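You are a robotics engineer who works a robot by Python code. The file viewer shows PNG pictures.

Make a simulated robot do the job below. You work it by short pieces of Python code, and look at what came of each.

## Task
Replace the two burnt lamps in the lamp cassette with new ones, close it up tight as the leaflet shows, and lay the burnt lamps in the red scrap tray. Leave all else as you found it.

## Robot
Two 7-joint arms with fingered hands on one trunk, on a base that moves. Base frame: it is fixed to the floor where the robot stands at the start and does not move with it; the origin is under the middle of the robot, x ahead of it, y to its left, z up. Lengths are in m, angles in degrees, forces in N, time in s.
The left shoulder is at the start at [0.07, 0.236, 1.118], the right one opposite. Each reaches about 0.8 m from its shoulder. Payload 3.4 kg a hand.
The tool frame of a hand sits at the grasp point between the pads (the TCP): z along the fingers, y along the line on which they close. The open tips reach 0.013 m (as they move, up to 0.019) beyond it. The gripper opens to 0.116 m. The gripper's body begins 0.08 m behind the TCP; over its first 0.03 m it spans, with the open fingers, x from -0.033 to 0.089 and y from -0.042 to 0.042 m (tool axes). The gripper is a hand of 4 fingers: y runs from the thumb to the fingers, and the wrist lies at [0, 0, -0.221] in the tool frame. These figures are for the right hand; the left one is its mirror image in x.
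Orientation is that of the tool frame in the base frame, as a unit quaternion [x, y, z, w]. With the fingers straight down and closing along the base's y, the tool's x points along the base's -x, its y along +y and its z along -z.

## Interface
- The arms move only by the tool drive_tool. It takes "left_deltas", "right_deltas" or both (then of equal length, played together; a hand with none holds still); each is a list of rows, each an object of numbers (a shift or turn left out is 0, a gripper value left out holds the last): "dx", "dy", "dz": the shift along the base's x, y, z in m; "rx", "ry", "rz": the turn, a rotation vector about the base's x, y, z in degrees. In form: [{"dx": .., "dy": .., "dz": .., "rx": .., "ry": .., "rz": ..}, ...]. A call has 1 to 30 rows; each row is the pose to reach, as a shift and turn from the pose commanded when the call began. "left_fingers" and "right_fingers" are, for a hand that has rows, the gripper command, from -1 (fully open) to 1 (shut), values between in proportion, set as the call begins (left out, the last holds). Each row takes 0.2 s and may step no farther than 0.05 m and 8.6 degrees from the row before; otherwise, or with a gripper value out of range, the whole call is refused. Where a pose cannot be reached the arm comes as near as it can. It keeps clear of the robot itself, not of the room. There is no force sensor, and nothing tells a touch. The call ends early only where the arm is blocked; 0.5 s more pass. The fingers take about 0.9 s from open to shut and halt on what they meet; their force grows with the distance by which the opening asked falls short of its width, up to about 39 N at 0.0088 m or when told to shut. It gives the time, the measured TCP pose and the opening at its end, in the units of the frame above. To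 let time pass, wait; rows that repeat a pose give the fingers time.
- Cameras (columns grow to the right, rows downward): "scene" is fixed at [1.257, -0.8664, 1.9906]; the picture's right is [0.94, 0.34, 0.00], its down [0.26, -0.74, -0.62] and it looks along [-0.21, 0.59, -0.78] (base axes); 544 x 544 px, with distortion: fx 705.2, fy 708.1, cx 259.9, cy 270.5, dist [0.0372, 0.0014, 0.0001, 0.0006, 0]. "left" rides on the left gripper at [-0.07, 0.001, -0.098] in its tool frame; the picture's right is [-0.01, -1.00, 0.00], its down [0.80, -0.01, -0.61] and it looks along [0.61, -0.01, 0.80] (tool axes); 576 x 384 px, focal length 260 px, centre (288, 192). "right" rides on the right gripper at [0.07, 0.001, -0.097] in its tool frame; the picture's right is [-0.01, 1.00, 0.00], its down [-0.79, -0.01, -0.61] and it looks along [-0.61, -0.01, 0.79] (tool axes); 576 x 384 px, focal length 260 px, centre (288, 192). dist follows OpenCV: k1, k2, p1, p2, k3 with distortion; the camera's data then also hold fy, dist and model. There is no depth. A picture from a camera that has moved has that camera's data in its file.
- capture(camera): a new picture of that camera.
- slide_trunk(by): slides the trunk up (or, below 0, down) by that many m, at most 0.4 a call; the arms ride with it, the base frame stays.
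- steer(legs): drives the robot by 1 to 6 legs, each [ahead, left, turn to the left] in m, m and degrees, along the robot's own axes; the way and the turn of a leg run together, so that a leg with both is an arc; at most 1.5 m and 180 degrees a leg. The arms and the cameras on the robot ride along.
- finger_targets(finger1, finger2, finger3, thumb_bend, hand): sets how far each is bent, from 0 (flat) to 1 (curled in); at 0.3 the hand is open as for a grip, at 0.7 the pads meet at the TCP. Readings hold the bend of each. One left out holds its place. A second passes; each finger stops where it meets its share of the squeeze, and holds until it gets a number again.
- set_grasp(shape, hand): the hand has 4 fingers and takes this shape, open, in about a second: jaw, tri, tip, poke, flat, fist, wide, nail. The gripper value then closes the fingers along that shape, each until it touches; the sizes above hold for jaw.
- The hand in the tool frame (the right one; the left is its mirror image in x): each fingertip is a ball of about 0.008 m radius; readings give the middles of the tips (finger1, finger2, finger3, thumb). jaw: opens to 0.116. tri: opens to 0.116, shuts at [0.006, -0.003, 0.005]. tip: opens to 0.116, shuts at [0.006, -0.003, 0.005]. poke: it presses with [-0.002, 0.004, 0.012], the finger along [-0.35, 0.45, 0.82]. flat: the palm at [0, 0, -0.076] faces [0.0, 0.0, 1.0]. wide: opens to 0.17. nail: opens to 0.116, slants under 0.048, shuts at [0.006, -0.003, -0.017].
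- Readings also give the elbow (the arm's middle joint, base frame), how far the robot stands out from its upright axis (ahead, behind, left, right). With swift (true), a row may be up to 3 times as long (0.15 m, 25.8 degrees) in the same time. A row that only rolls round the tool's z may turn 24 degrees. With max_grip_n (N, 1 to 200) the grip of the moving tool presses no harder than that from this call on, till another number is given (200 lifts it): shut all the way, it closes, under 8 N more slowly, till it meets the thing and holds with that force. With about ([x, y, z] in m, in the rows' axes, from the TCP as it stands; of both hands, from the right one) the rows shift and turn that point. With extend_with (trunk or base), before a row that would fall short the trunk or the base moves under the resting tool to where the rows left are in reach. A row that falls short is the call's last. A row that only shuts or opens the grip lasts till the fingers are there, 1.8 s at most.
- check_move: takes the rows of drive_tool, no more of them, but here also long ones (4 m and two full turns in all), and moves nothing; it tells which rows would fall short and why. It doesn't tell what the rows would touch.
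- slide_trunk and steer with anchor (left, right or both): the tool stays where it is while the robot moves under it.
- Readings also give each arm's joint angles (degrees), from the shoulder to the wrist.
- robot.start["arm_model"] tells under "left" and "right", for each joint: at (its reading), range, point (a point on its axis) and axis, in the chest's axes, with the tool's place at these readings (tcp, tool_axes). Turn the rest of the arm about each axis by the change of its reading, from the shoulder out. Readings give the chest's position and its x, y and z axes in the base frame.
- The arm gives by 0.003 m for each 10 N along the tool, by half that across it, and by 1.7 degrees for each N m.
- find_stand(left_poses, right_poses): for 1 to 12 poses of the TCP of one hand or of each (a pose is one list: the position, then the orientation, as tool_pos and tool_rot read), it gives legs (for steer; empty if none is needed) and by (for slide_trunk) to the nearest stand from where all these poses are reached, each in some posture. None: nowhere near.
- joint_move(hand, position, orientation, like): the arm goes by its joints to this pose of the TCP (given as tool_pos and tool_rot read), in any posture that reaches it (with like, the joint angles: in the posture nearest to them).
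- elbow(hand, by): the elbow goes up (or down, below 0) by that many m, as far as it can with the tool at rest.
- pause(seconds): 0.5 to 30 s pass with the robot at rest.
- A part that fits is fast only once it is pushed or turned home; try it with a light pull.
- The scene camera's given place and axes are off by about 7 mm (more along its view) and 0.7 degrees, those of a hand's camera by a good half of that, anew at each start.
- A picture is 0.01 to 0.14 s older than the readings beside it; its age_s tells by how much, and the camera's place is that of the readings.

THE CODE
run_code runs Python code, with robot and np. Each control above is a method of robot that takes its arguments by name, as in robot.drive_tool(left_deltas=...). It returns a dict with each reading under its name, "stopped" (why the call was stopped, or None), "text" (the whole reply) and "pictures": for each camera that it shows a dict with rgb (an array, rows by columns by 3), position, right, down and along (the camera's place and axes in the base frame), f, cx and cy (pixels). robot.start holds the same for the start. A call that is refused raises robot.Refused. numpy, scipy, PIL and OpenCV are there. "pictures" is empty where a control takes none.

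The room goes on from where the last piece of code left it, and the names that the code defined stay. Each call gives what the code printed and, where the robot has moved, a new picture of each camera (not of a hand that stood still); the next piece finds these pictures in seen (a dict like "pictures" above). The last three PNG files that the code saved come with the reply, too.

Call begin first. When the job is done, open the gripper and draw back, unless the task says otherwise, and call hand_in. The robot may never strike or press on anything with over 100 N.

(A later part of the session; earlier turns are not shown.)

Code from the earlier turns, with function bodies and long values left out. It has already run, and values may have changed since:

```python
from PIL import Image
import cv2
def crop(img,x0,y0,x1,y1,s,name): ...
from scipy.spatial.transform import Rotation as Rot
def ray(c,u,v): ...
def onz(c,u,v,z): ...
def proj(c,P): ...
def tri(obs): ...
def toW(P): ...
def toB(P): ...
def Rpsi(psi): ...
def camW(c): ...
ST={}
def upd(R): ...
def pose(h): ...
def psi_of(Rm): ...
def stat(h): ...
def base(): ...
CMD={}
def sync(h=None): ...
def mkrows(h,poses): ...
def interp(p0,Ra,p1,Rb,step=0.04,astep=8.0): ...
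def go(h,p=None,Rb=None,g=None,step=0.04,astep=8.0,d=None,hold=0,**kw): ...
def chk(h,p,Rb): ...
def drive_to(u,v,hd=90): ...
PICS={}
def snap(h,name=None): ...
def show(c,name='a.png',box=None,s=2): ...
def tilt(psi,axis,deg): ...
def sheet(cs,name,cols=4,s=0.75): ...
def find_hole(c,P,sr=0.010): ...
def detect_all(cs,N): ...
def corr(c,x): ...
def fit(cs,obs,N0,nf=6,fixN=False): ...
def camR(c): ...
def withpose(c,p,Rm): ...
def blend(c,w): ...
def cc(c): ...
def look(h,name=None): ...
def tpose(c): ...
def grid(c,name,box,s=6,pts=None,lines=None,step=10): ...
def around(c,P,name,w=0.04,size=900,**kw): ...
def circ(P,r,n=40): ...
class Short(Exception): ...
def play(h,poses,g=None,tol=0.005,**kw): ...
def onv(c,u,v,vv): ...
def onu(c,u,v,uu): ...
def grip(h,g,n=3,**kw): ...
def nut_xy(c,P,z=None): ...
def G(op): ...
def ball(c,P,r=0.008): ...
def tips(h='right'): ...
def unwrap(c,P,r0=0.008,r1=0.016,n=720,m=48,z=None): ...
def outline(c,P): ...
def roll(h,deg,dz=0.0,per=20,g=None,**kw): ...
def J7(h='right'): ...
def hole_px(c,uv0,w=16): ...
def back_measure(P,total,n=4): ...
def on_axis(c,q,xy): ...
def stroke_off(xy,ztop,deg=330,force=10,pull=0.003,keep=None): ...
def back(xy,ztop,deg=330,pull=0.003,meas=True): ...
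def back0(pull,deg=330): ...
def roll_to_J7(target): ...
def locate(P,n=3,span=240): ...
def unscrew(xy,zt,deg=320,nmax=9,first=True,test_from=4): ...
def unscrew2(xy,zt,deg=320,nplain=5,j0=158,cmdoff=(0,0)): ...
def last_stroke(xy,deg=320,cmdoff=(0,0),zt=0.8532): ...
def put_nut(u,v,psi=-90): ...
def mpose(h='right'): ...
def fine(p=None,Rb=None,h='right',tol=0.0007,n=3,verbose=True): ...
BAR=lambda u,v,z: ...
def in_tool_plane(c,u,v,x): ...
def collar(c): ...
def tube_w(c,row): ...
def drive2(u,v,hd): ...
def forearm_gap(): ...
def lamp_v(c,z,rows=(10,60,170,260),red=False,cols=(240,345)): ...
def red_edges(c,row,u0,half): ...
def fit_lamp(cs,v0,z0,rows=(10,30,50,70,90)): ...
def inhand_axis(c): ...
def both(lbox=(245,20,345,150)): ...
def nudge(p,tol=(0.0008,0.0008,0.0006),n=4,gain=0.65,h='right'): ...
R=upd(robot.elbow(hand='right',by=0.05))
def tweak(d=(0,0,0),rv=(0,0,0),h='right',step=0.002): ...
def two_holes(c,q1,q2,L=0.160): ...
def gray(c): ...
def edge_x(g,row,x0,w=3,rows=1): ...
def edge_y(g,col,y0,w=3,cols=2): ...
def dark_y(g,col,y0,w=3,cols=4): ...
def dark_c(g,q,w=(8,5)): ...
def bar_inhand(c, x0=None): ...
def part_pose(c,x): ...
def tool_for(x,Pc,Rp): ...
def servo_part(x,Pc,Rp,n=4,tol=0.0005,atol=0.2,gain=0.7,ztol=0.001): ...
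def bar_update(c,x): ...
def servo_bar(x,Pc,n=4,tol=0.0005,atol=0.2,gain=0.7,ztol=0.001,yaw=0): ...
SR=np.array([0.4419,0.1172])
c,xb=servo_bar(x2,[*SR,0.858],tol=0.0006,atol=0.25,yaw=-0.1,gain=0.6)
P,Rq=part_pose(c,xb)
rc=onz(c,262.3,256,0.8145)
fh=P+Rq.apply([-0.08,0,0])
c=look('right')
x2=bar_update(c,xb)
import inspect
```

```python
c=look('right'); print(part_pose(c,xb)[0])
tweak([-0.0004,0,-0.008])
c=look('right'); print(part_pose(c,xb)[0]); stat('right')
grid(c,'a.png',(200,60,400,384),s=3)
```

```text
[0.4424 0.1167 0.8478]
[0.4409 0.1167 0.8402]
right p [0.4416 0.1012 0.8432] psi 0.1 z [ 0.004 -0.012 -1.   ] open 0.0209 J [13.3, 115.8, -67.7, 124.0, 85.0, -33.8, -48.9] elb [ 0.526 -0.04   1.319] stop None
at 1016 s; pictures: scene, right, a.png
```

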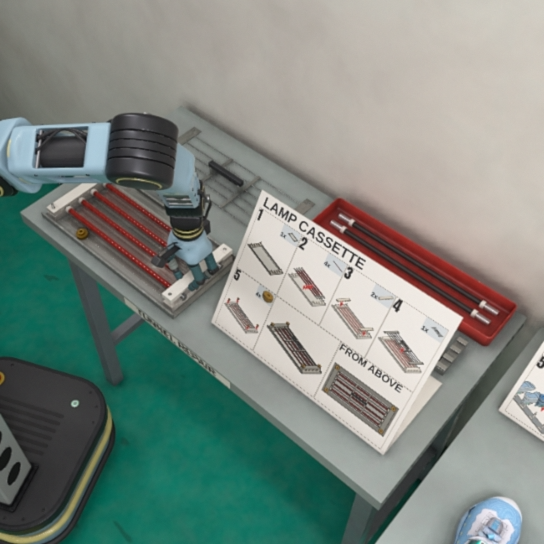

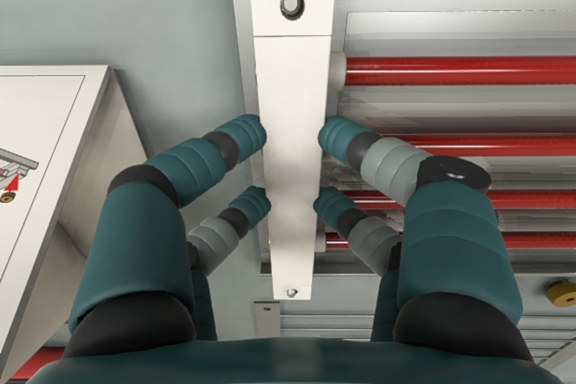

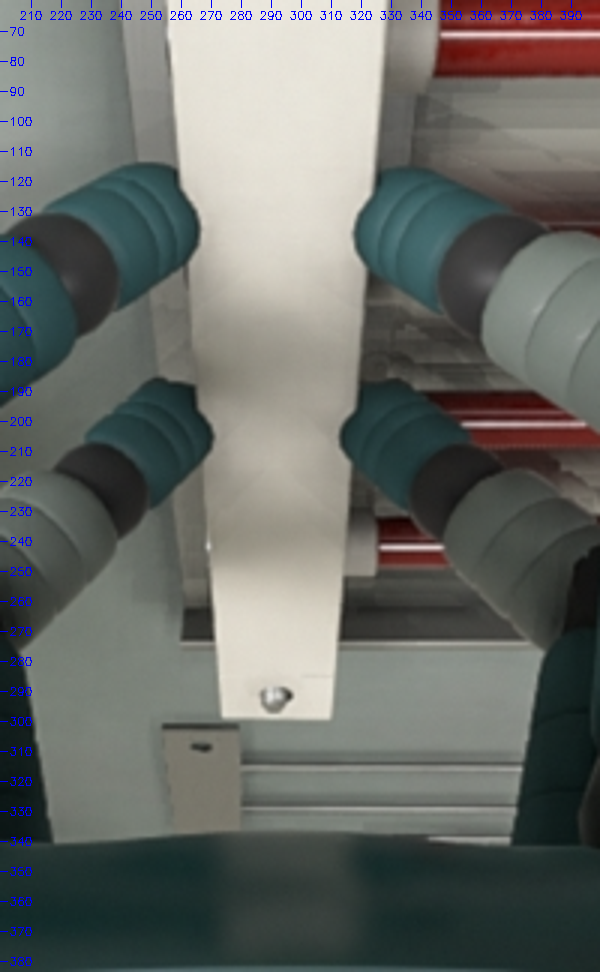

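```python
tweak([0.0005,0,0.8303-part_pose(c,xb)[0][2]],step=0.0015)
c=look('right'); print(part_pose(c,xb)[0]); stat('right')
grid(c,'a.png',(220,0,380,384),s=3)
```

```text
[0.4419 0.1169 0.832 ]
right p [0.4417 0.1018 0.8355] psi -0.0 z [ 0.005 -0.011 -1.   ] open 0.0209 J [12.7, 114.1, -67.9, 122.7, 83.5, -33.3, -48.0] elb [ 0.532 -0.036  1.315] stop None
at 1018 s; pictures: scene, right, a.png
```

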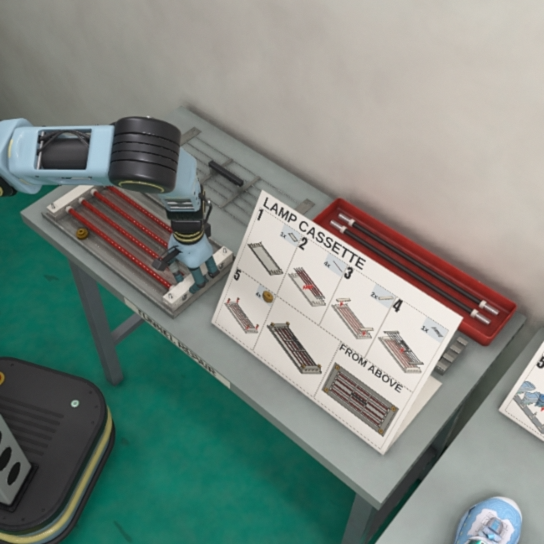

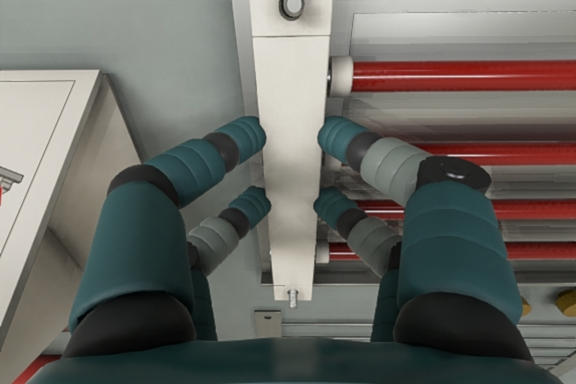

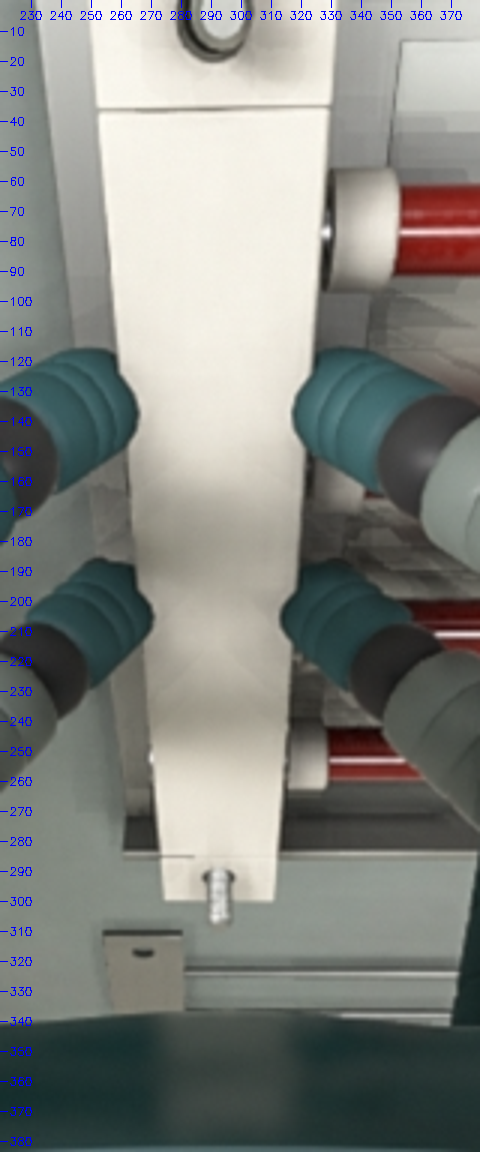

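```python
tweak([0,0,-0.0014],step=0.0015)
c=look('right'); print(part_pose(c,xb)[0])
grip('right',G(0.038))
c=look('right','rbar_seated'); stat('right')
grid(c,'a.png',(220,0,380,384),s=3)
go('right',d=[0,0,0.03],step=0.006)
go('right',d=[0,0,0.04],step=0.02)
c=look('right','rbar_after')
L=[[[0.4418+a,0.117+b,0.831] for a,b in [(-.012,-.09),(.012,-.09),(.012,.09),(-.012,.09),(-.012,-.09)]]]
grid(c,'b.png',(200,0,380,300),s=4,lines=L,pts=[[0.4416,0.037,0.8435],[0.4421,0.1972,0.8435]])
```

```text
[0.4426 0.1164 0.8299]
right p [0.4438 0.1023 0.8319] psi 0.1 z [ 0.005 -0.011 -1.   ] open 0.0379 J [12.6, 113.8, -68.0, 122.5, 83.1, -33.2, -47.8] elb [ 0.53  -0.035  1.312] stop None
at 1023 s; pictures: scene, right, a.png, b.png
```

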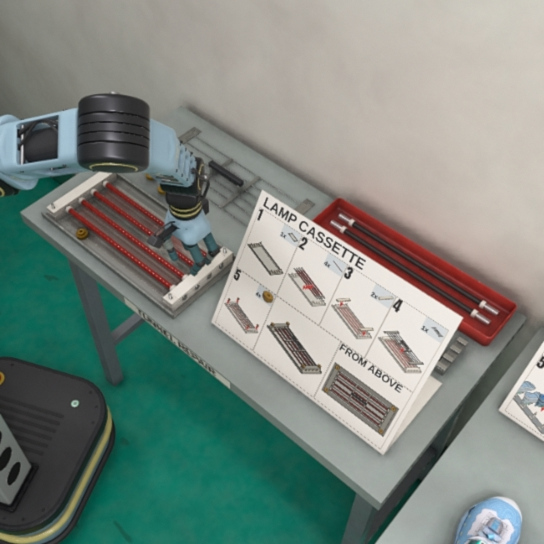

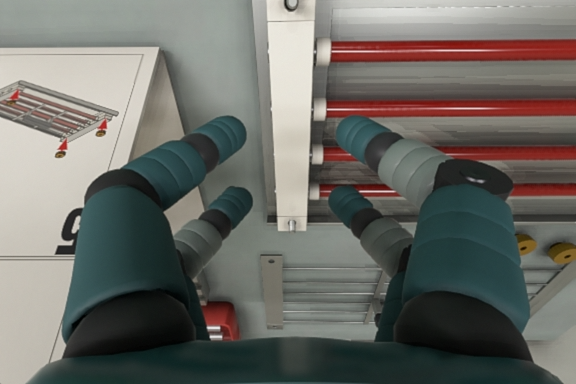

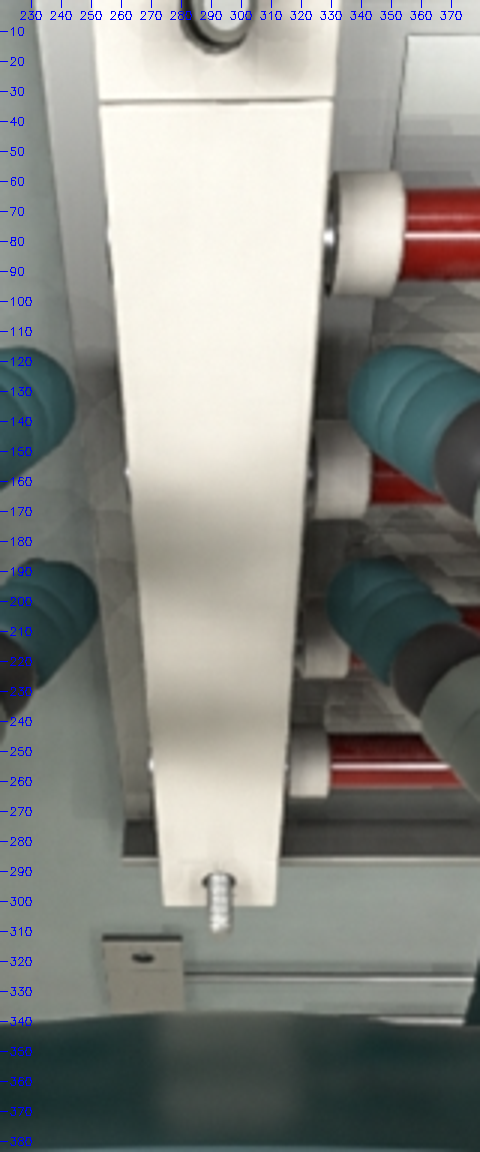

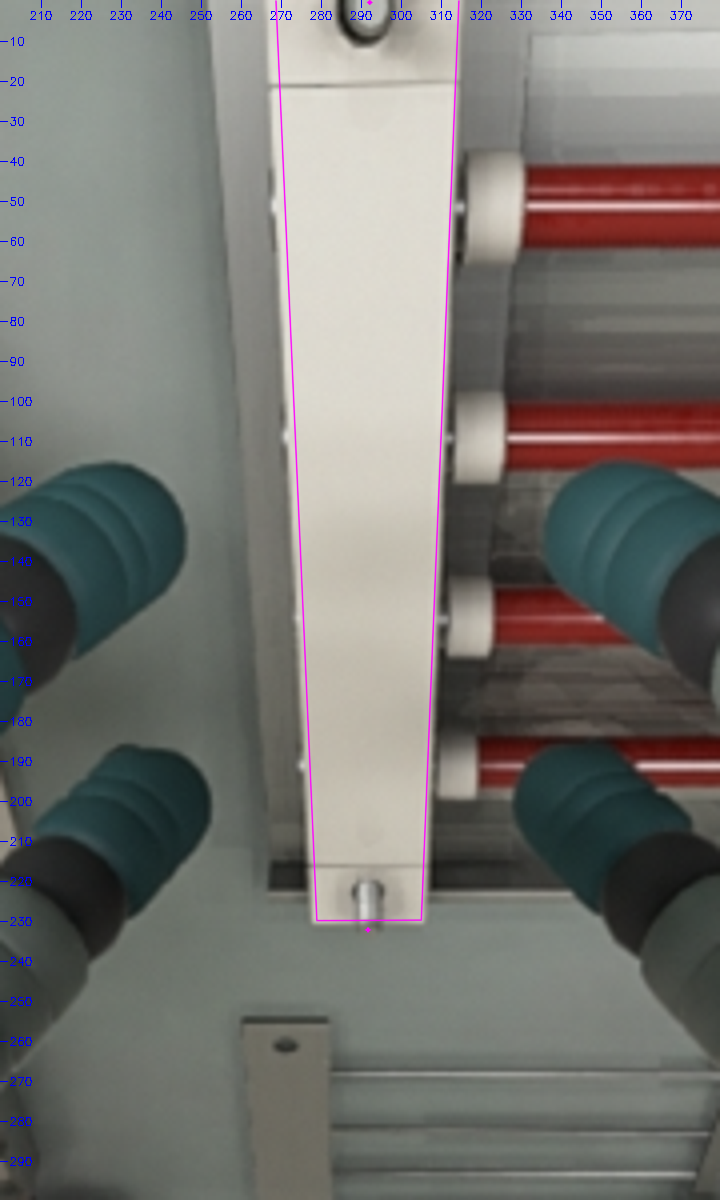

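```python
for k,c in PICS.items():
    try:
        p,Rm=tpose(c); print(k,p.round(4),round(psi_of(Rm),1))
    except Exception as e: print(k,'-')
```

```text
r1 [0.3902 0.0267 1.2308] 0.5
r2 [0.449  0.1659 1.2315] 0.5
l2 -
r3 [ 0.7196 -0.0468  1.0301] 0.3
r4 [0.6819 0.0449 0.9852] -0.0
r5 [0.7828 0.0438 0.9855] 0.1
r6 [0.2543 0.0453 0.981 ] 0.3
r7 [0.4009 0.0255 0.9225] 0.3
side1 [ 0.4228 -0.0091  0.8636] -0.3
lf1 [0.3612 0.1631 1.0012] -90.2
st3a [0.4407 0.0842 0.8681] -0.1
f1 [0.1001 0.0487 0.9005] 0.0
f2 [ 0.1012 -0.0019  0.8802] 0.1
ov1 [0.2579 0.061  0.9789] 0.1
guard_ref [0.2564 0.1176 0.8698] -90.0
guard_up6 [0.2562 0.1162 0.8749] -90.0
guard_up22 [0.2554 0.117  0.8923] -90.1
guard_down [0.2812 0.3695 0.8421] -90.1
bl1 [0.0986 0.1178 0.9203] 0.1
bl2 [0.0827 0.0759 0.9021] 0.0
bl3 [0.0758 0.1181 0.8991] 90.0
barL_ref [0.0726 0.0985 0.8316] -0.0
barL_up8 [0.0731 0.0986 0.8383] 0.0
barL_up32 [0.0739 0.0992 0.8635] -0.1
barL_down [0.0477 0.3355 0.8152] -0.1
barR_ref [0.441  0.0987 0.8315] -0.1
barR_up8 [0.4412 0.0975 0.8394] -0.1
barR_up32 [0.4389 0.0981 0.8647] -0.1
barR_down [0.3437 0.2638 0.8155] -90.0
seatR1 [0.3594 0.1178 0.9239] -90.0
seatR2 [0.4244 0.0804 0.8942] -0.2
rack1 [0.4033 0.3259 0.9705] -90.0
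rack2 [0.4587 0.339  1.0034] -90.0
lamp_ref [0.2778 0.1342 0.8226] -90.3
tray1 [0.7653 0.4317 0.9506] -89.8
rk3 [0.8583 0.333  0.9276] -89.9
rk4 [0.6025 0.3335 0.9317] -89.9
new1_ref [0.7677 0.3374 0.8267] -90.3
lamp_ref1 [0.278  0.0627 0.8218] -90.1
new2_ref [0.7604 0.2888 0.8269] -89.8
seatR3 [0.4251 0.0781 0.891 ] -0.1
seatL3 [0.0879 0.0807 0.8889] -0.2
rbar_seated [0.4431 0.1015 0.8324] 0.1
rbar_after [0.4427 0.1003 0.9032] 0.1
at 1023 s; pictures: none, as the robot has not moved
```

```python
c0=PICS['barR_ref']; p0,R0=tpose(c0)
go('right',[p0[0],p0[1],0.86],R0,step=0.02); go('right',p0+[0,0,0.001],R0,step=0.008)
c=nudge(p0,tol=(0.0007,0.0007,0.0006),n=3)
print(tpose(c)[0],p0)
pts=[[0.4416,0.037,0.8435],[0.4421,0.1972,0.8435],[0.4421,0.1972,0.831]]
a=np.hstack([grid(k,None,(260,250,330,340),s=7,pts=pts) for k in (c0,c)])
b=np.hstack([grid(k,None,(260,0,360,110),s=5) for k in (c0,c)])
Image.fromarray(a).save('a.png'); Image.fromarray(b).save('b.png')
```

```text
nudge 3 [-0.   0.1 -0.4] psi -0.43
[0.441  0.0986 0.8318] [0.441  0.0987 0.8315]
at 1026 s; pictures: scene, right, a.png, b.png
```

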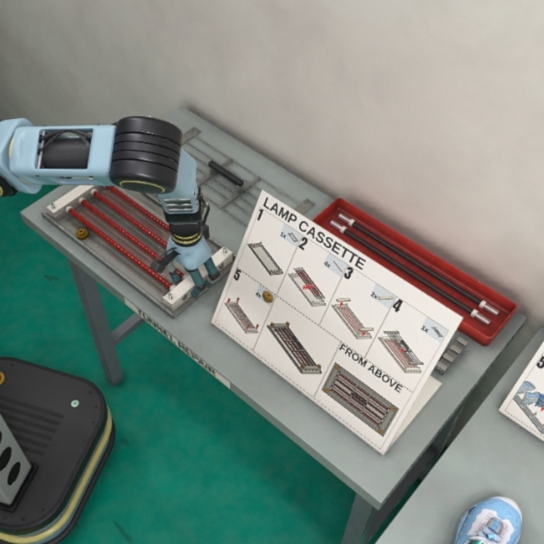

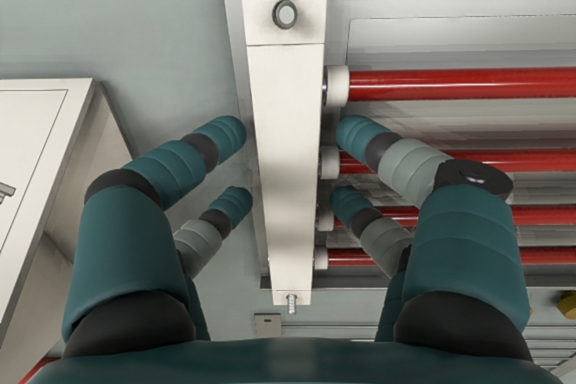

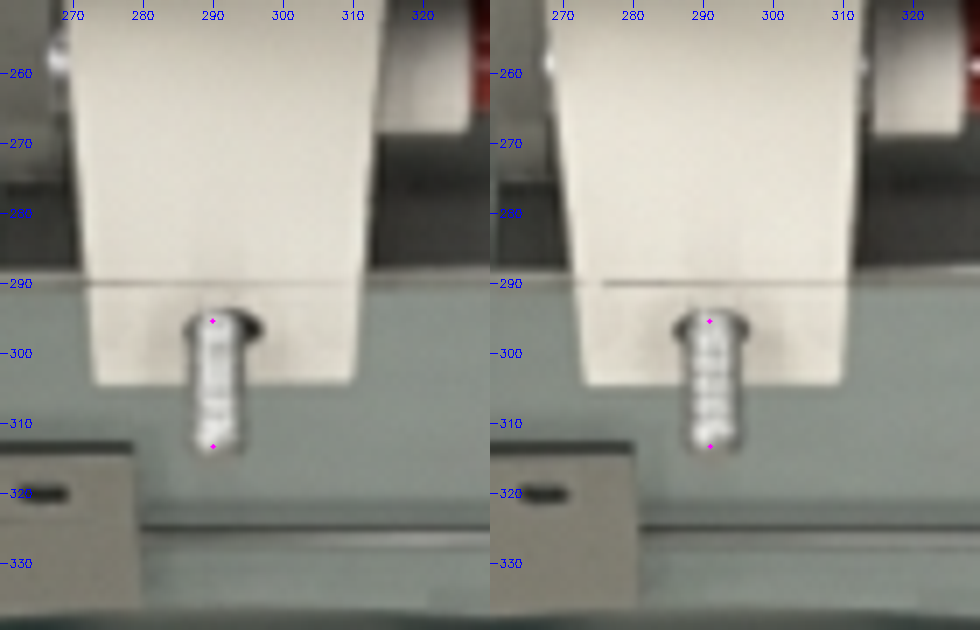

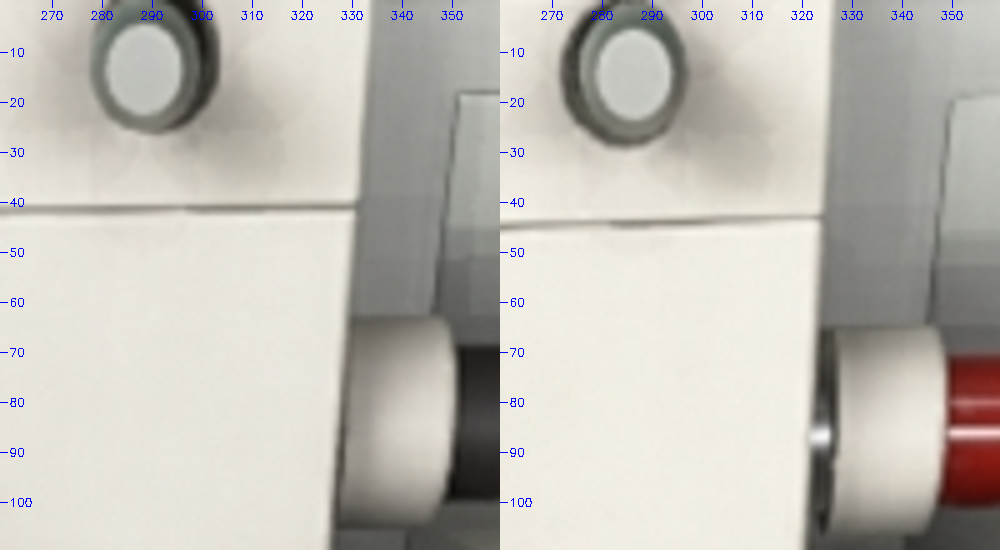

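```python
go('right',d=[0,0,0.03],step=0.008); go('right',d=[0,0,0.05],step=0.02)
go('right',[0.1596,0.0188,0.905],0)
stat('right')
print([k for k in ST.keys()])
for sh in ['nail','tip']:
    R=upd(robot.set_grasp(shape=sh,hand='right')); print(sh,tips())
    for g in (G(0.035),G(0.025),1.0):
        grip('right',g,n=4); print('  ',round(g,2),tips(),ST['right_opening'])
        if g==G(0.025): Image.fromarray(look('right')['rgb']).save(sh+'.png')
R=upd(robot.set_grasp(shape='jaw',hand='right')); grip('right',G(0.035),n=4); print(tips())
R=upd(robot.finger_targets(finger1=0.0,thumb_bend=0.0,hand='right')); print(tips()); print(R['text'])
```

```text
SHORT None err [0.1913 0.0555 0.0049] 61.73503340174504
time_s: 1029.8
left_tool_pos: [0.1349, 0.0396, 0.9894]
left_tool_rot: [0.988, 0.154, 0.001, 0.0]
left_opening: 0.093
left_shape: jaw
left_bend: [0.38, 0.38, 0.38, 0.38]
left_fingertips: [[-0.019, 0.0539, 0.0053], [0.0188, 0.0537, 0.0055], [0.0182, -0.0554, 0.0042], [-0.019, -0.0539, 0.0052]]
left_joint angles: [81.0, 75.3, -83.9, 137.5, -93.4, 89.8, 78.5]
left_elbow: [-0.1126, -0.1354, 1.211]
right_tool_pos: [0.7528, -0.0464, 0.9099]
right_tool_rot: [0.743, -0.67, 0.001, 0.001]
right_opening: 0.
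right p [0.3509 0.0743 0.9099] psi 28.2 z [ 0.001 -0.003 -1.   ] open 0.0377 J [14.6, 123.3, -54.3, 143.9, 81.8, -43.2, -57.5] elb [ 0.517 -0.054  1.359] stop None
Traceback (most recent call last):
  File "code115", line 3, in <module>
    go('right',[0.1596,0.0188,0.905],0)
    ~~^^^^^^^^^^^^^^^^^^^^^^^^^^^^^^^^^
  File "code6", line 55, in go
    return play(h,ps,g,**kw)
  File "code15", line 12, in play
    print('SHORT',R['stopped'],'err',p-CMD[h][0],ea); print(R['text'][:500]); stat(h); sync(h); raise Short()
                                                                                                ^^^^^^^^^^^^^
Short
at 1030 s; pictures: scene, right
```

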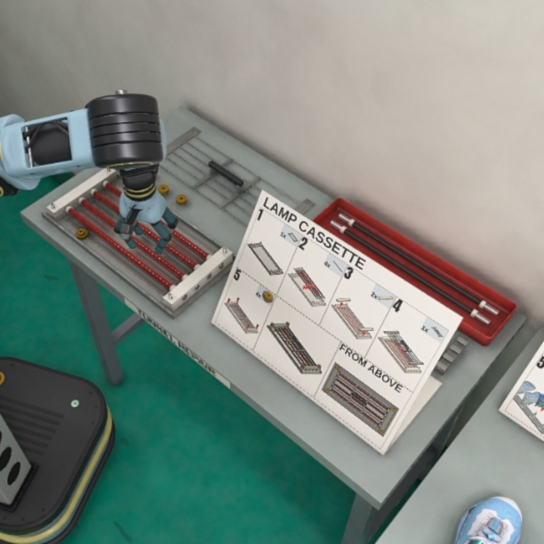

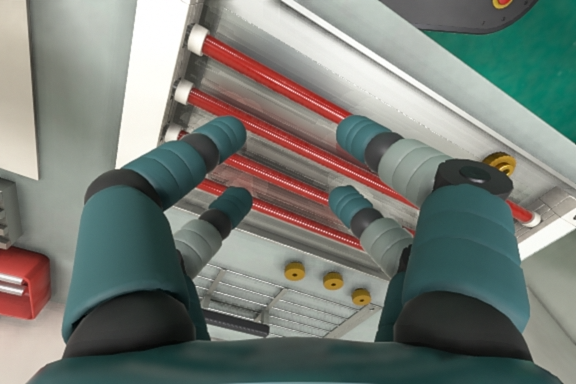

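```python
import types
used=set()
for n,fn in list(globals().items()):
    if isinstance(fn,types.FunctionType) and fn.__globals__ is globals():
        def names(co):
            s=set(co.co_names)
            for k_ in co.co_consts:
                if isinstance(k_,types.CodeType): s|=names(k_)
            return s
        used|={x for x in names(fn.__code__) if x in globals() and not isinstance(globals()[x],(types.FunctionType,types.ModuleType,type))}
print(sorted(used))
```

```text
['ANG', 'CLOSE', 'CMD', 'MT', 'NUTPOS', 'OW', 'PICS', 'QN', 'R0', 'RW', 'ST', 'T', 'XC', 'r_', 'robot']
at 1030 s; pictures: none, as the robot has not moved
```

```python
R0=Rot.from_quat([0,1,0,0])
def Rpsi(psi): return Rot.from_euler('z',90+psi,degrees=True)*Rot.from_quat([0,1,0,0])
print(psi_of(Rpsi(0)),Rpsi(0).as_matrix().round(2), psi_of(Rpsi(-90)))
go('right',None,0)
chk('right',[0.1596,0.0188,0.905],0)
chk('right',[0.1596,0.0188,0.819],0)
base()
```

```text
0.0 [[-0. -1.  0.]
 [-1.  0.  0.]
 [-0.  0. -1.]] -90.0
right hand would fall short: row 1 (row 1: joint 4 at its end (1 is at the shoulder); short by 0.197 m and 0.0 degrees; the last pose is in reach with the trunk moved by 0.05 m; with extend_with the robot looks for a place from which the rows are in reach)
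right fingertips at the last pose, as now bent (base frame): [[0.525, -0.033, 0.9], [0.539, 0.002, 0.899], [0.589, -0.019, 0.899], [0.575, -0.054, 0.899]]
right hand would fall short: row 1 (row 1: joint 4 at its end (1 is at the shoulder); short by 0.208 m and 0.0 degrees; another posture of the arm reaches the last pose; with extend_with the robot looks for a place from which the rows are in reach)
right fingertips at the last pose, as now bent (base frame): [[0.525, -0.033, 0.814], [0.539, 0.002, 0.813], [0.589, -0.019, 0.813], [0.575, -0.054, 0.813]]
base [ 0.1003 -0.2938  0.    ] 113.8 chest [ 0.0985 -0.2913  1.2256] [-0.733, 0.207]
at 1031 s; pictures: scene, right
```

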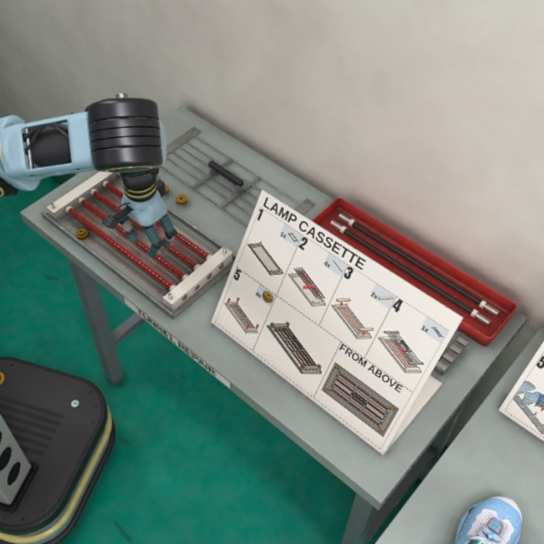

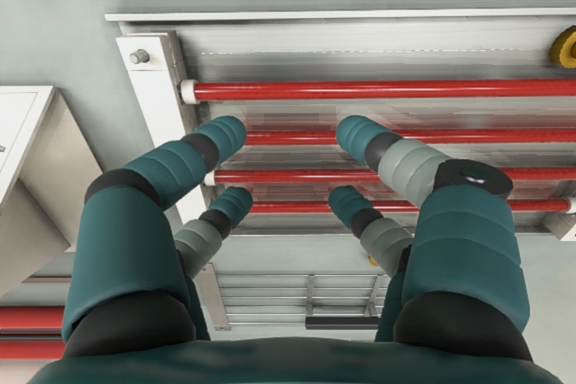

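```python
R=upd(robot.slide_trunk(by=0.075)); sync(); base()
chk('right',[0.1596,0.0188,0.90],0)
chk('right',[0.1596,0.0188,0.819],0)
```

```text
base [ 0.1003 -0.2938  0.    ] 113.8 chest [ 0.0997 -0.2904  1.3013] [-0.808, 0.132]
right hand would fall short: row 1 (row 1: joint 4 at its end (1 is at the shoulder); short by 0.208 m and 0.0 degrees; another posture of the arm reaches the last pose; with extend_with the robot looks for a place from which the rows are in reach)
right fingertips at the last pose, as now bent (base frame): [[0.522, -0.032, 0.896], [0.537, 0.003, 0.895], [0.587, -0.017, 0.895], [0.572, -0.052, 0.895]]
every row is in reach
right fingertips at the last pose, as now bent (base frame): [[0.522, -0.032, 0.815], [0.537, 0.003, 0.814], [0.587, -0.017, 0.814], [0.572, -0.052, 0.814]]
at 1033 s; pictures: scene, right, left
```

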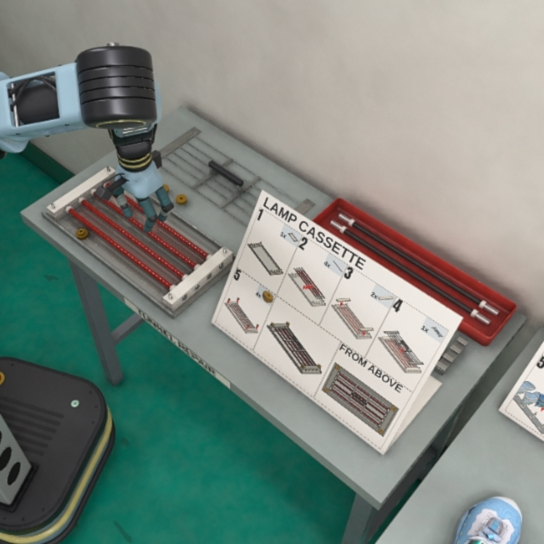

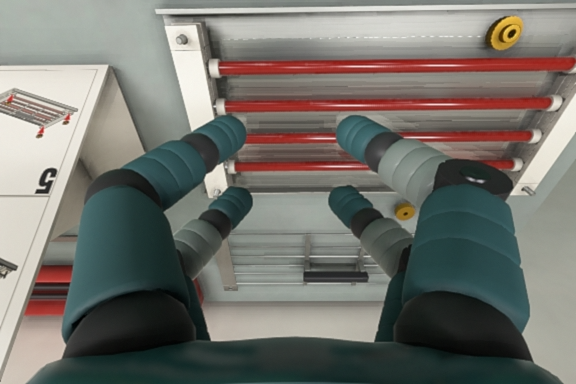

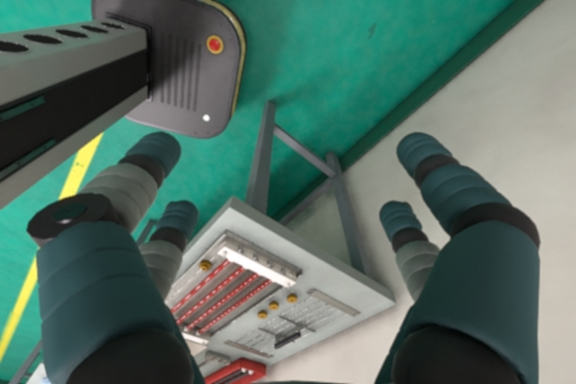

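```python
drive2(0.075,-0.335,113.8)
chk('right',[0.1596,0.0188,0.89],0)
go('right',[0.1596,0.0188,0.89],0)
stat('right')
for sh in ['nail','tip']:
    R=upd(robot.set_grasp(shape=sh,hand='right')); print(sh,tips())
    for g in (G(0.035),G(0.025),1.0):
        grip('right',g,n=4); print('  ',round(g,2),tips(),ST['right_opening'],ST['right_bend'])
        if g==G(0.025): Image.fromarray(look('right')['rgb']).save(sh+'.png')
R=upd(robot.set_grasp(shape='jaw',hand='right')); grip('right',G(0.035),n=4); print(tips(),ST['right_bend'])
R=upd(robot.finger_targets(finger1=0.0,thumb_bend=0.0,hand='right')); print(tips(),ST['right_bend'])
```

```text
base [ 0.1003 -0.2938  0.    ] 113.8 chest [ 0.0997 -0.2904  1.3013] [-0.808, 0.132]
None
base [ 0.0746 -0.3337  0.    ] 113.8 chest [ 0.0754 -0.3293  1.3011] [-0.808, 0.132]
every row is in reach
right fingertips at the last pose, as now bent (base frame): [[0.522, -0.033, 0.886], [0.536, 0.002, 0.885], [0.586, -0.018, 0.886], [0.572, -0.054, 0.885]]
right p [0.1577 0.0178 0.8886] psi -0.1 z [ 0.003  0.001 -1.   ] open 0.0375 J [11.2, 61.5, -50.2, 132.0, 44.7, -85.1, -6.5] elb [ 0.455 -0.039  1.158] stop None
nail [[19.3, 65.6, 4.9], [-19.3, 63.6, 5.0], [-18.5, -65.8, 5.3], [18.1, -64.5, 5.3]]
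   0.4 [[18.7, 25.4, -16.6], [-19.0, 25.3, -17.0], [-18.6, -25.5, -16.3], [18.7, -24.5, -17.3]] 0.0352 [0.62, 0.61, 0.62, 0.48]
   0.57 [[18.5, 20.2, -17.2], [-19.5, 20.4, -17.6], [-18.8, -20.0, -17.3], [18.6, -21.4, -16.8]] 0.0244 [0.66, 0.66, 0.66, 0.48]
   1.0 [[19.1, 5.3, -18.0], [-19.7, 4.7, -17.7], [-19.0, -4.4, -18.4], [19.0, -3.4, -17.8]] 0.0001 [0.77, 0.77, 0.77, 0.57]
tip [[18.9, 59.2, 5.8], [-20.0, 60.4, 6.2], [-18.8, -59.9, 5.1], [19.1, -65.2, 5.3]]
   0.4 [[18.9, 24.4, 4.7], [-18.5, 25.2, 4.8], [-18.8, -25.6, 4.6], [19.9, -24.5, 4.9]] 0.034 [0.58, 0.58, 0.58, 0.58]
   0.57 [[19.1, 20.2, 4.7], [-18.9, 20.3, 4.7], [-19.3, -19.9, 5.2], [18.7, -21.1, 5.3]] 0.0248 [0.62, 0.62, 0.62, 0.61]
   1.0 [[19.0, 5.6, 5.5], [-19.3, 5.0, 5.5], [-19.2, -4.6, 3.3], [19.4, -4.1, 3.9]] 0.0 [0.71, 0.72, 0.71, 0.7]
[[18.5, 25.1, 4.9], [-19.2, 24.2, 4.0], [-19.2, -24.3, 5.3], [18.7, -26.9, 3.8]] [0.58, 0.58, 0.58, 0.58]
[[19.3, 69.6, 0.0], [-19.2, 24.2, 4.0], [-19.2, -24.3, 5.3], [19.4, -87.1, -7.1]] [0.27, 0.58, 0.58, 0.14]
at 1053 s; pictures: scene, right, left, nail.png, tip.png
```

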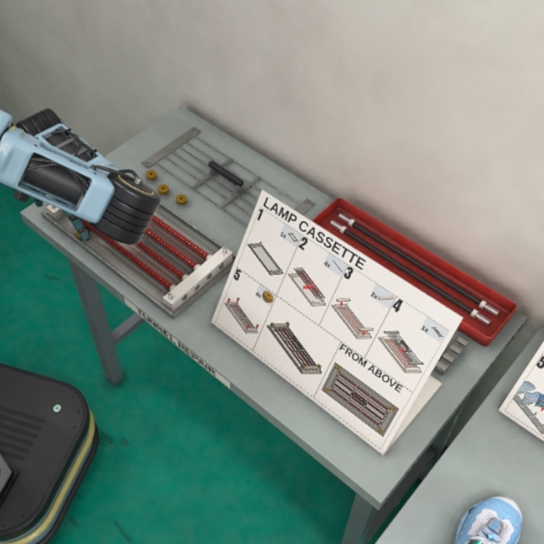

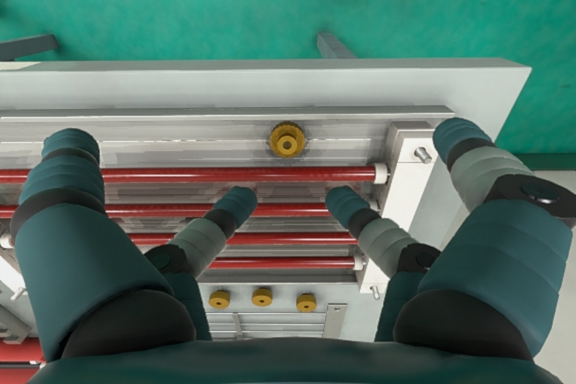

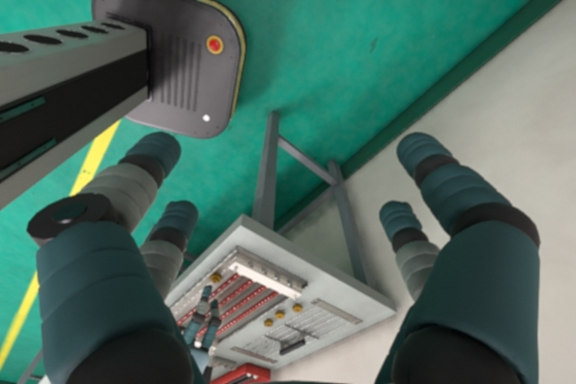

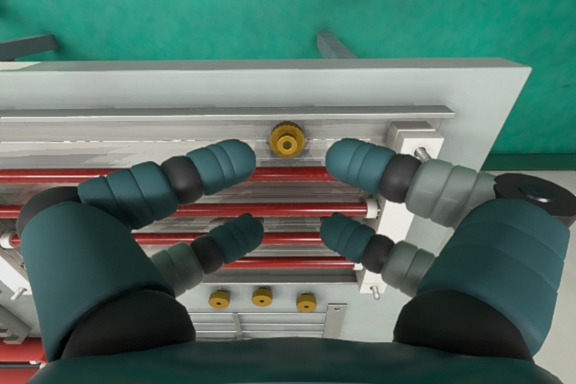

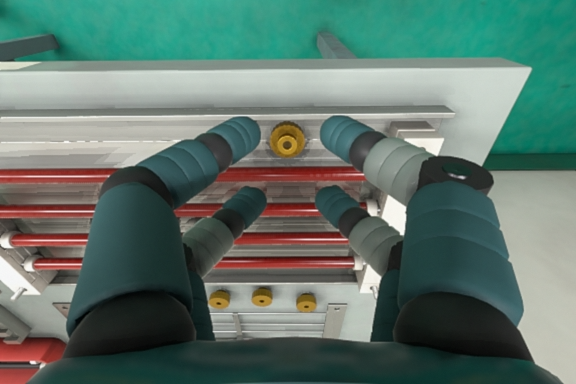

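```python
R=upd(robot.pause(seconds=0.6)); print(tips(),ST['right_bend'])
R=upd(robot.finger_targets(finger1=0.0,thumb_bend=0.0,hand='right')); print(tips(),ST['right_bend'])
c=look('right','nutA')
around(c,[0.1596,0.0378,0.815],'a.png',w=0.04,lines=[circ([0.1596,0.0378,0.815],0.01265),circ([0.1596,0.0378,0.822],0.007)])
```

```text
[[18.3, 77.1, -2.9], [-19.2, 24.2, 4.0], [-19.2, -24.3, 5.3], [19.0, -92.7, -11.3]] [0.18, 0.58, 0.58, 0.07]
[[18.7, 91.1, -11.7], [-19.2, 24.2, 4.0], [-19.2, -24.3, 5.3], [19.0, -92.7, -11.3]] [0.02, 0.58, 0.58, 0.07]
at 1055 s; pictures: scene, right, a.png
```

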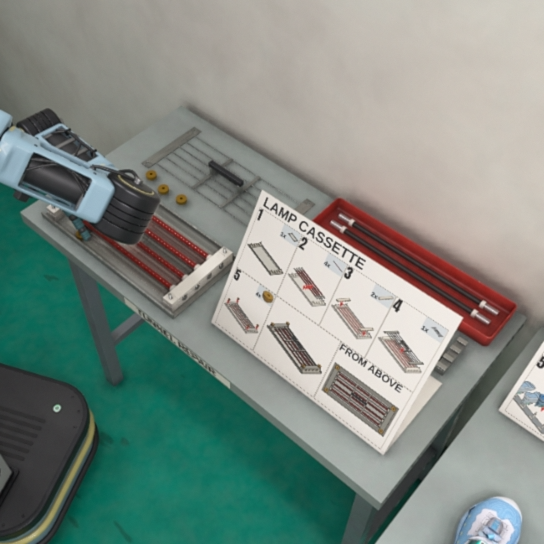

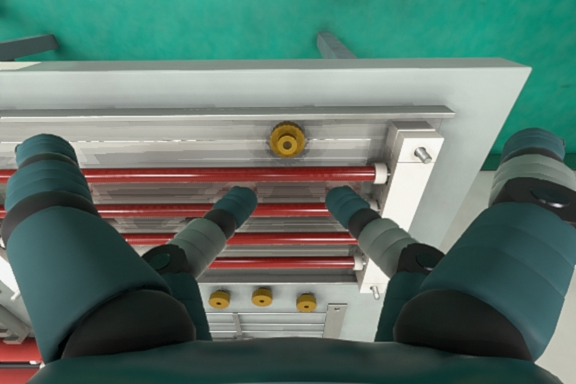

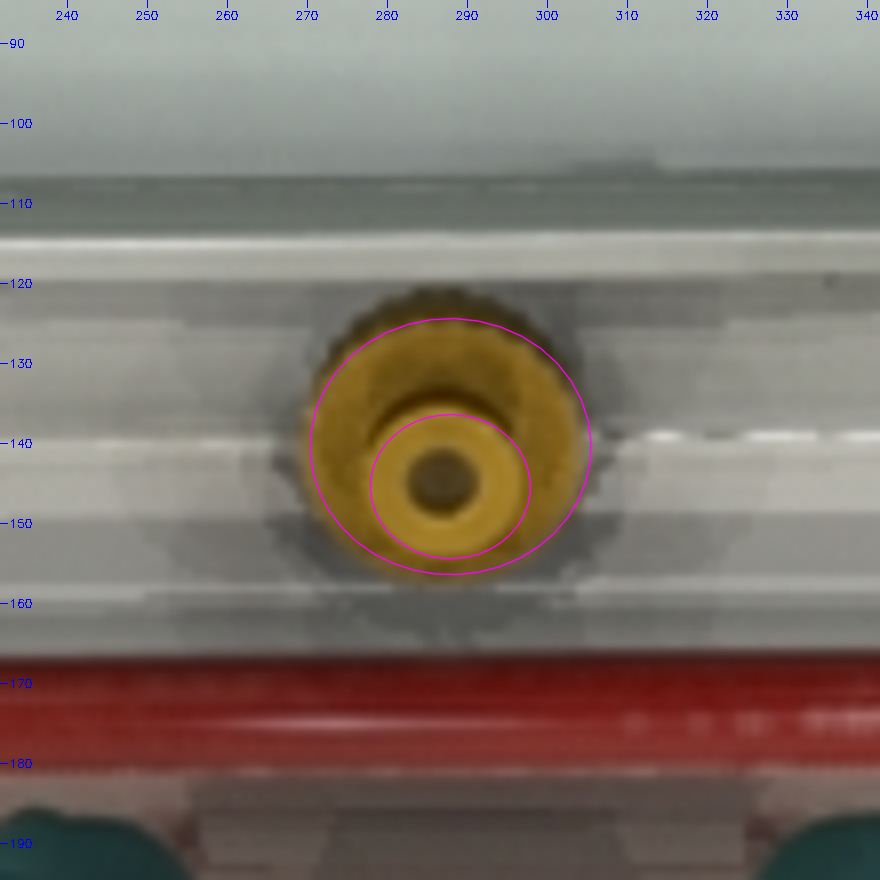

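```python
print([ (j['range']) for j in robot.start['arm_model']['right']['joints']] if 'joints' in robot.start['arm_model']['right'] else robot.start['arm_model']['right'].keys())
grip('right',G(0.036),n=5); print(tips())
R=upd(robot.elbow(hand='right',by=0.12)); stat('right')
q=onz(c,287,144.8,0.822); print(q)
NP=np.array([q[0],q[1],0.815])
go('right',[NP[0],NP[1]-0.019,0.845],0,step=0.015)
c=nudge([NP[0],NP[1]-0.019,0.845],tol=(0.0006,0.0005,0.001))
def tipW(c=None,h='right'):
    p,Rm=tpose(c) if c is not None else pose(h)
    return p+Rm.apply(np.array(ST[h+'_fingertips']))
print(tipW(c).round(4))
around(c,NP,'a.png',w=0.04,lines=[circ([NP[0],NP[1],0.815],0.01265),circ([NP[0],NP[1],0.822],0.007)])
stat('right')
```

```text
dict_keys(['at', 'range', 'point', 'axis', 'slides', 'tcp', 'tool_axes'])
[[19.5, 26.1, 4.2], [-19.9, 26.8, 3.9], [-18.5, -26.3, 4.4], [19.1, -25.9, 4.3]]
right p [0.1573 0.0177 0.8881] psi -0.0 z [ 0.003  0.001 -1.   ] open 0.0362 J [88.6, 60.5, -132.7, 132.0, 56.6, -59.5, 14.9] elb [0.411 0.056 1.276] stop None
[0.1602 0.0372 0.822 ]
nudge 1 [ 0.5  0.5 -0.2] psi -0.02
[[ 0.1336 -0.0018  0.841 ]
 [ 0.1329  0.0376  0.8412]
 [ 0.186   0.0362  0.8409]
 [ 0.1856 -0.0014  0.8411]]
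right p [0.1603 0.0183 0.8462] psi -0.0 z [ 0.003 -0.002 -1.   ] open 0.0362 J [74.9, 58.8, -125.5, 124.6, 50.9, -57.8, 14.0] elb [0.407 0.052 1.243] stop None
at 1061 s; pictures: scene, right, a.png
```

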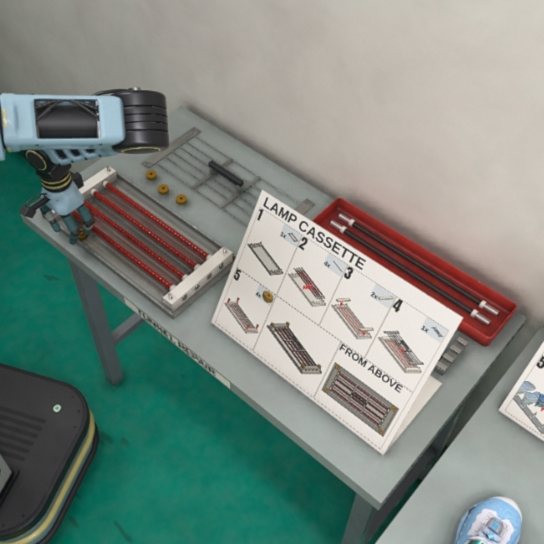

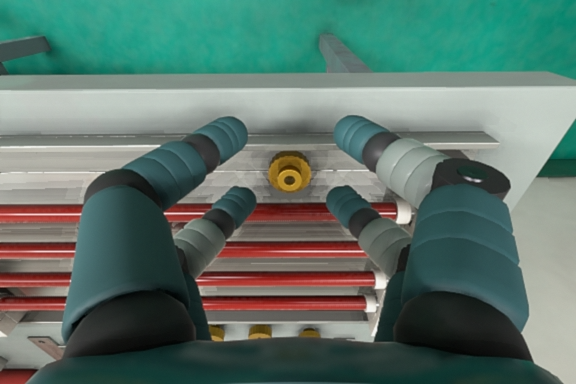

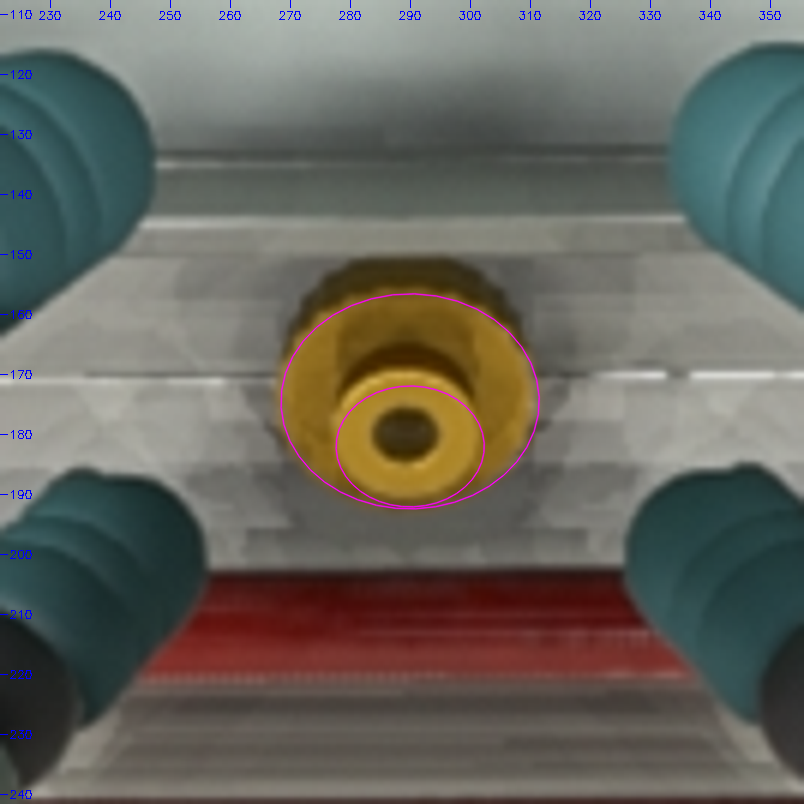

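```python
obs=[]
def addobs(c,P):
    q=hole_px(c,proj(c,P)[0],w=12); print(q); obs.append((c,*q)); return q
Ph=np.array([NP[0],NP[1],0.8215])
addobs(c,Ph); addobs(PICS['nutA'],Ph)
ims=[]
for du,dv in [(0.05,0.03),(0.09,0.05),(-0.04,0.05),(0,0.07),(0,0.02)]:
    go('right',[NP[0]+du,NP[1]-0.019+dv,0.868],0,step=0.03); c=look('right'); addobs(c,Ph); ims.append(cv2.resize(around(c,Ph,None,w=0.025,size=400),(300,300)))
Image.fromarray(np.hstack(ims)).save('a.png')
print(tri(obs))
```

```text
[289.1486 179.8516]
[286.7234 144.886 ]
[373.1339 118.19  ]
[455.6545  80.2898]
[214.5892  83.0464]
[285.7771  41.9518]
[285.2704 132.1219]
(array([0.1609, 0.0388, 0.8184]), [0.0006, 0.0006, 0.0017, 0.0002, 0.0009, 0.0002, 0.0006])
at 1067 s; pictures: scene, right, a.png
```

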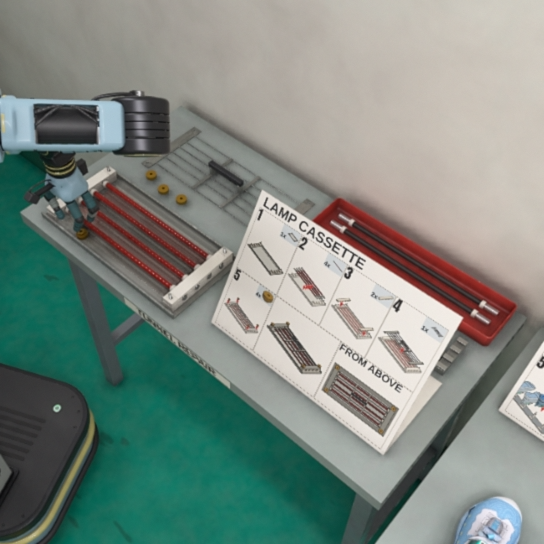

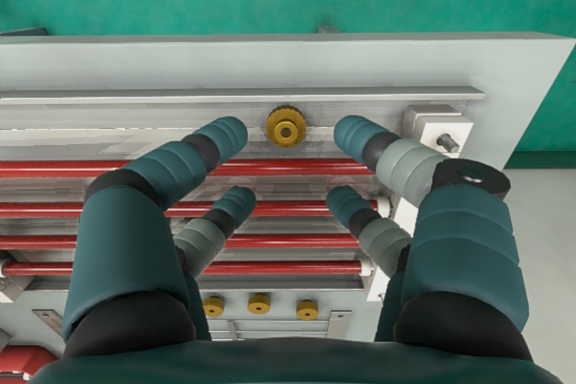

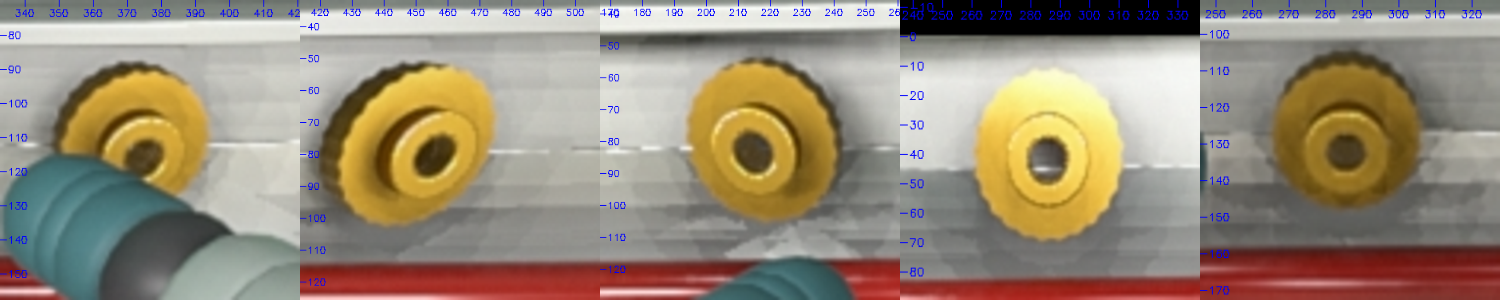

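```python
Q,e=tri([o for i,o in enumerate(obs) if i!=2]); print(Q,e)
NP=Q.copy()
go('right',[NP[0],NP[1]-0.019,0.85],0,step=0.02)
go('right',[NP[0],NP[1]-0.019,0.826],0,step=0.008)
c=nudge([NP[0],NP[1]-0.019,0.826],tol=(0.0006,0.0005,0.001))
print(tipW(c).round(4))
for k in range(4):
    go('right',d=[0,0,-0.002],step=0.002); c=look('right'); print(CMD['right'][0].round(4),tpose(c)[0].round(4),tips(),hole_px(c,proj(c,NP)[0],w=12),proj(c,NP)[0].round(1))
around(c,NP,'a.png',w=0.04,lines=[circ([NP[0],NP[1],NP[2]-0.0065],0.01265),circ([NP[0],NP[1],NP[2]+0.0005],0.007),circ([NP[0],NP[1],NP[2]-0.0155],0.01265)],pts=tipW(c))
```

```text
[0.1608 0.0385 0.8184] [0.0004, 0.0007, 0.0001, 0.0006, 0.0001, 0.0006]
nudge 3 [-0.3 -0.5  0.2] psi 0.01
[[0.135  0.0005 0.8216]
 [0.1343 0.0399 0.8218]
 [0.1874 0.0385 0.8214]
 [0.187  0.0009 0.8216]]
[0.161  0.022  0.8232] [0.1583 0.0203 0.8242] [[19.5, 26.1, 4.2], [-19.9, 26.8, 3.9], [-18.5, -26.3, 4.4], [19.1, -25.9, 4.3]] [288.1429 199.6595] [285.9 199.9]
[0.161  0.022  0.8212] [0.1607 0.0196 0.8215] [[19.5, 26.1, 4.2], [-19.9, 26.8, 3.9], [-18.5, -26.3, 4.4], [19.1, -25.9, 4.3]] [289.1161 202.567 ] [290.7 204.3]
[0.161  0.022  0.8192] [0.1593 0.0205 0.8192] [[19.5, 26.1, 4.2], [-19.9, 26.8, 3.9], [-18.5, -26.3, 4.4], [19.1, -25.9, 4.3]] [289.1619 205.3567] [287.9 206. ]
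[0.161  0.022  0.8172] [0.1594 0.0204 0.8189] [[19.5, 26.1, 4.2], [-19.9, 26.8, 3.9], [-18.5, -26.3, 4.4], [19.1, -25.9, 4.3]] [289.6267 206.2532] [288.1 206.5]
at 1074 s; pictures: scene, right, a.png
```

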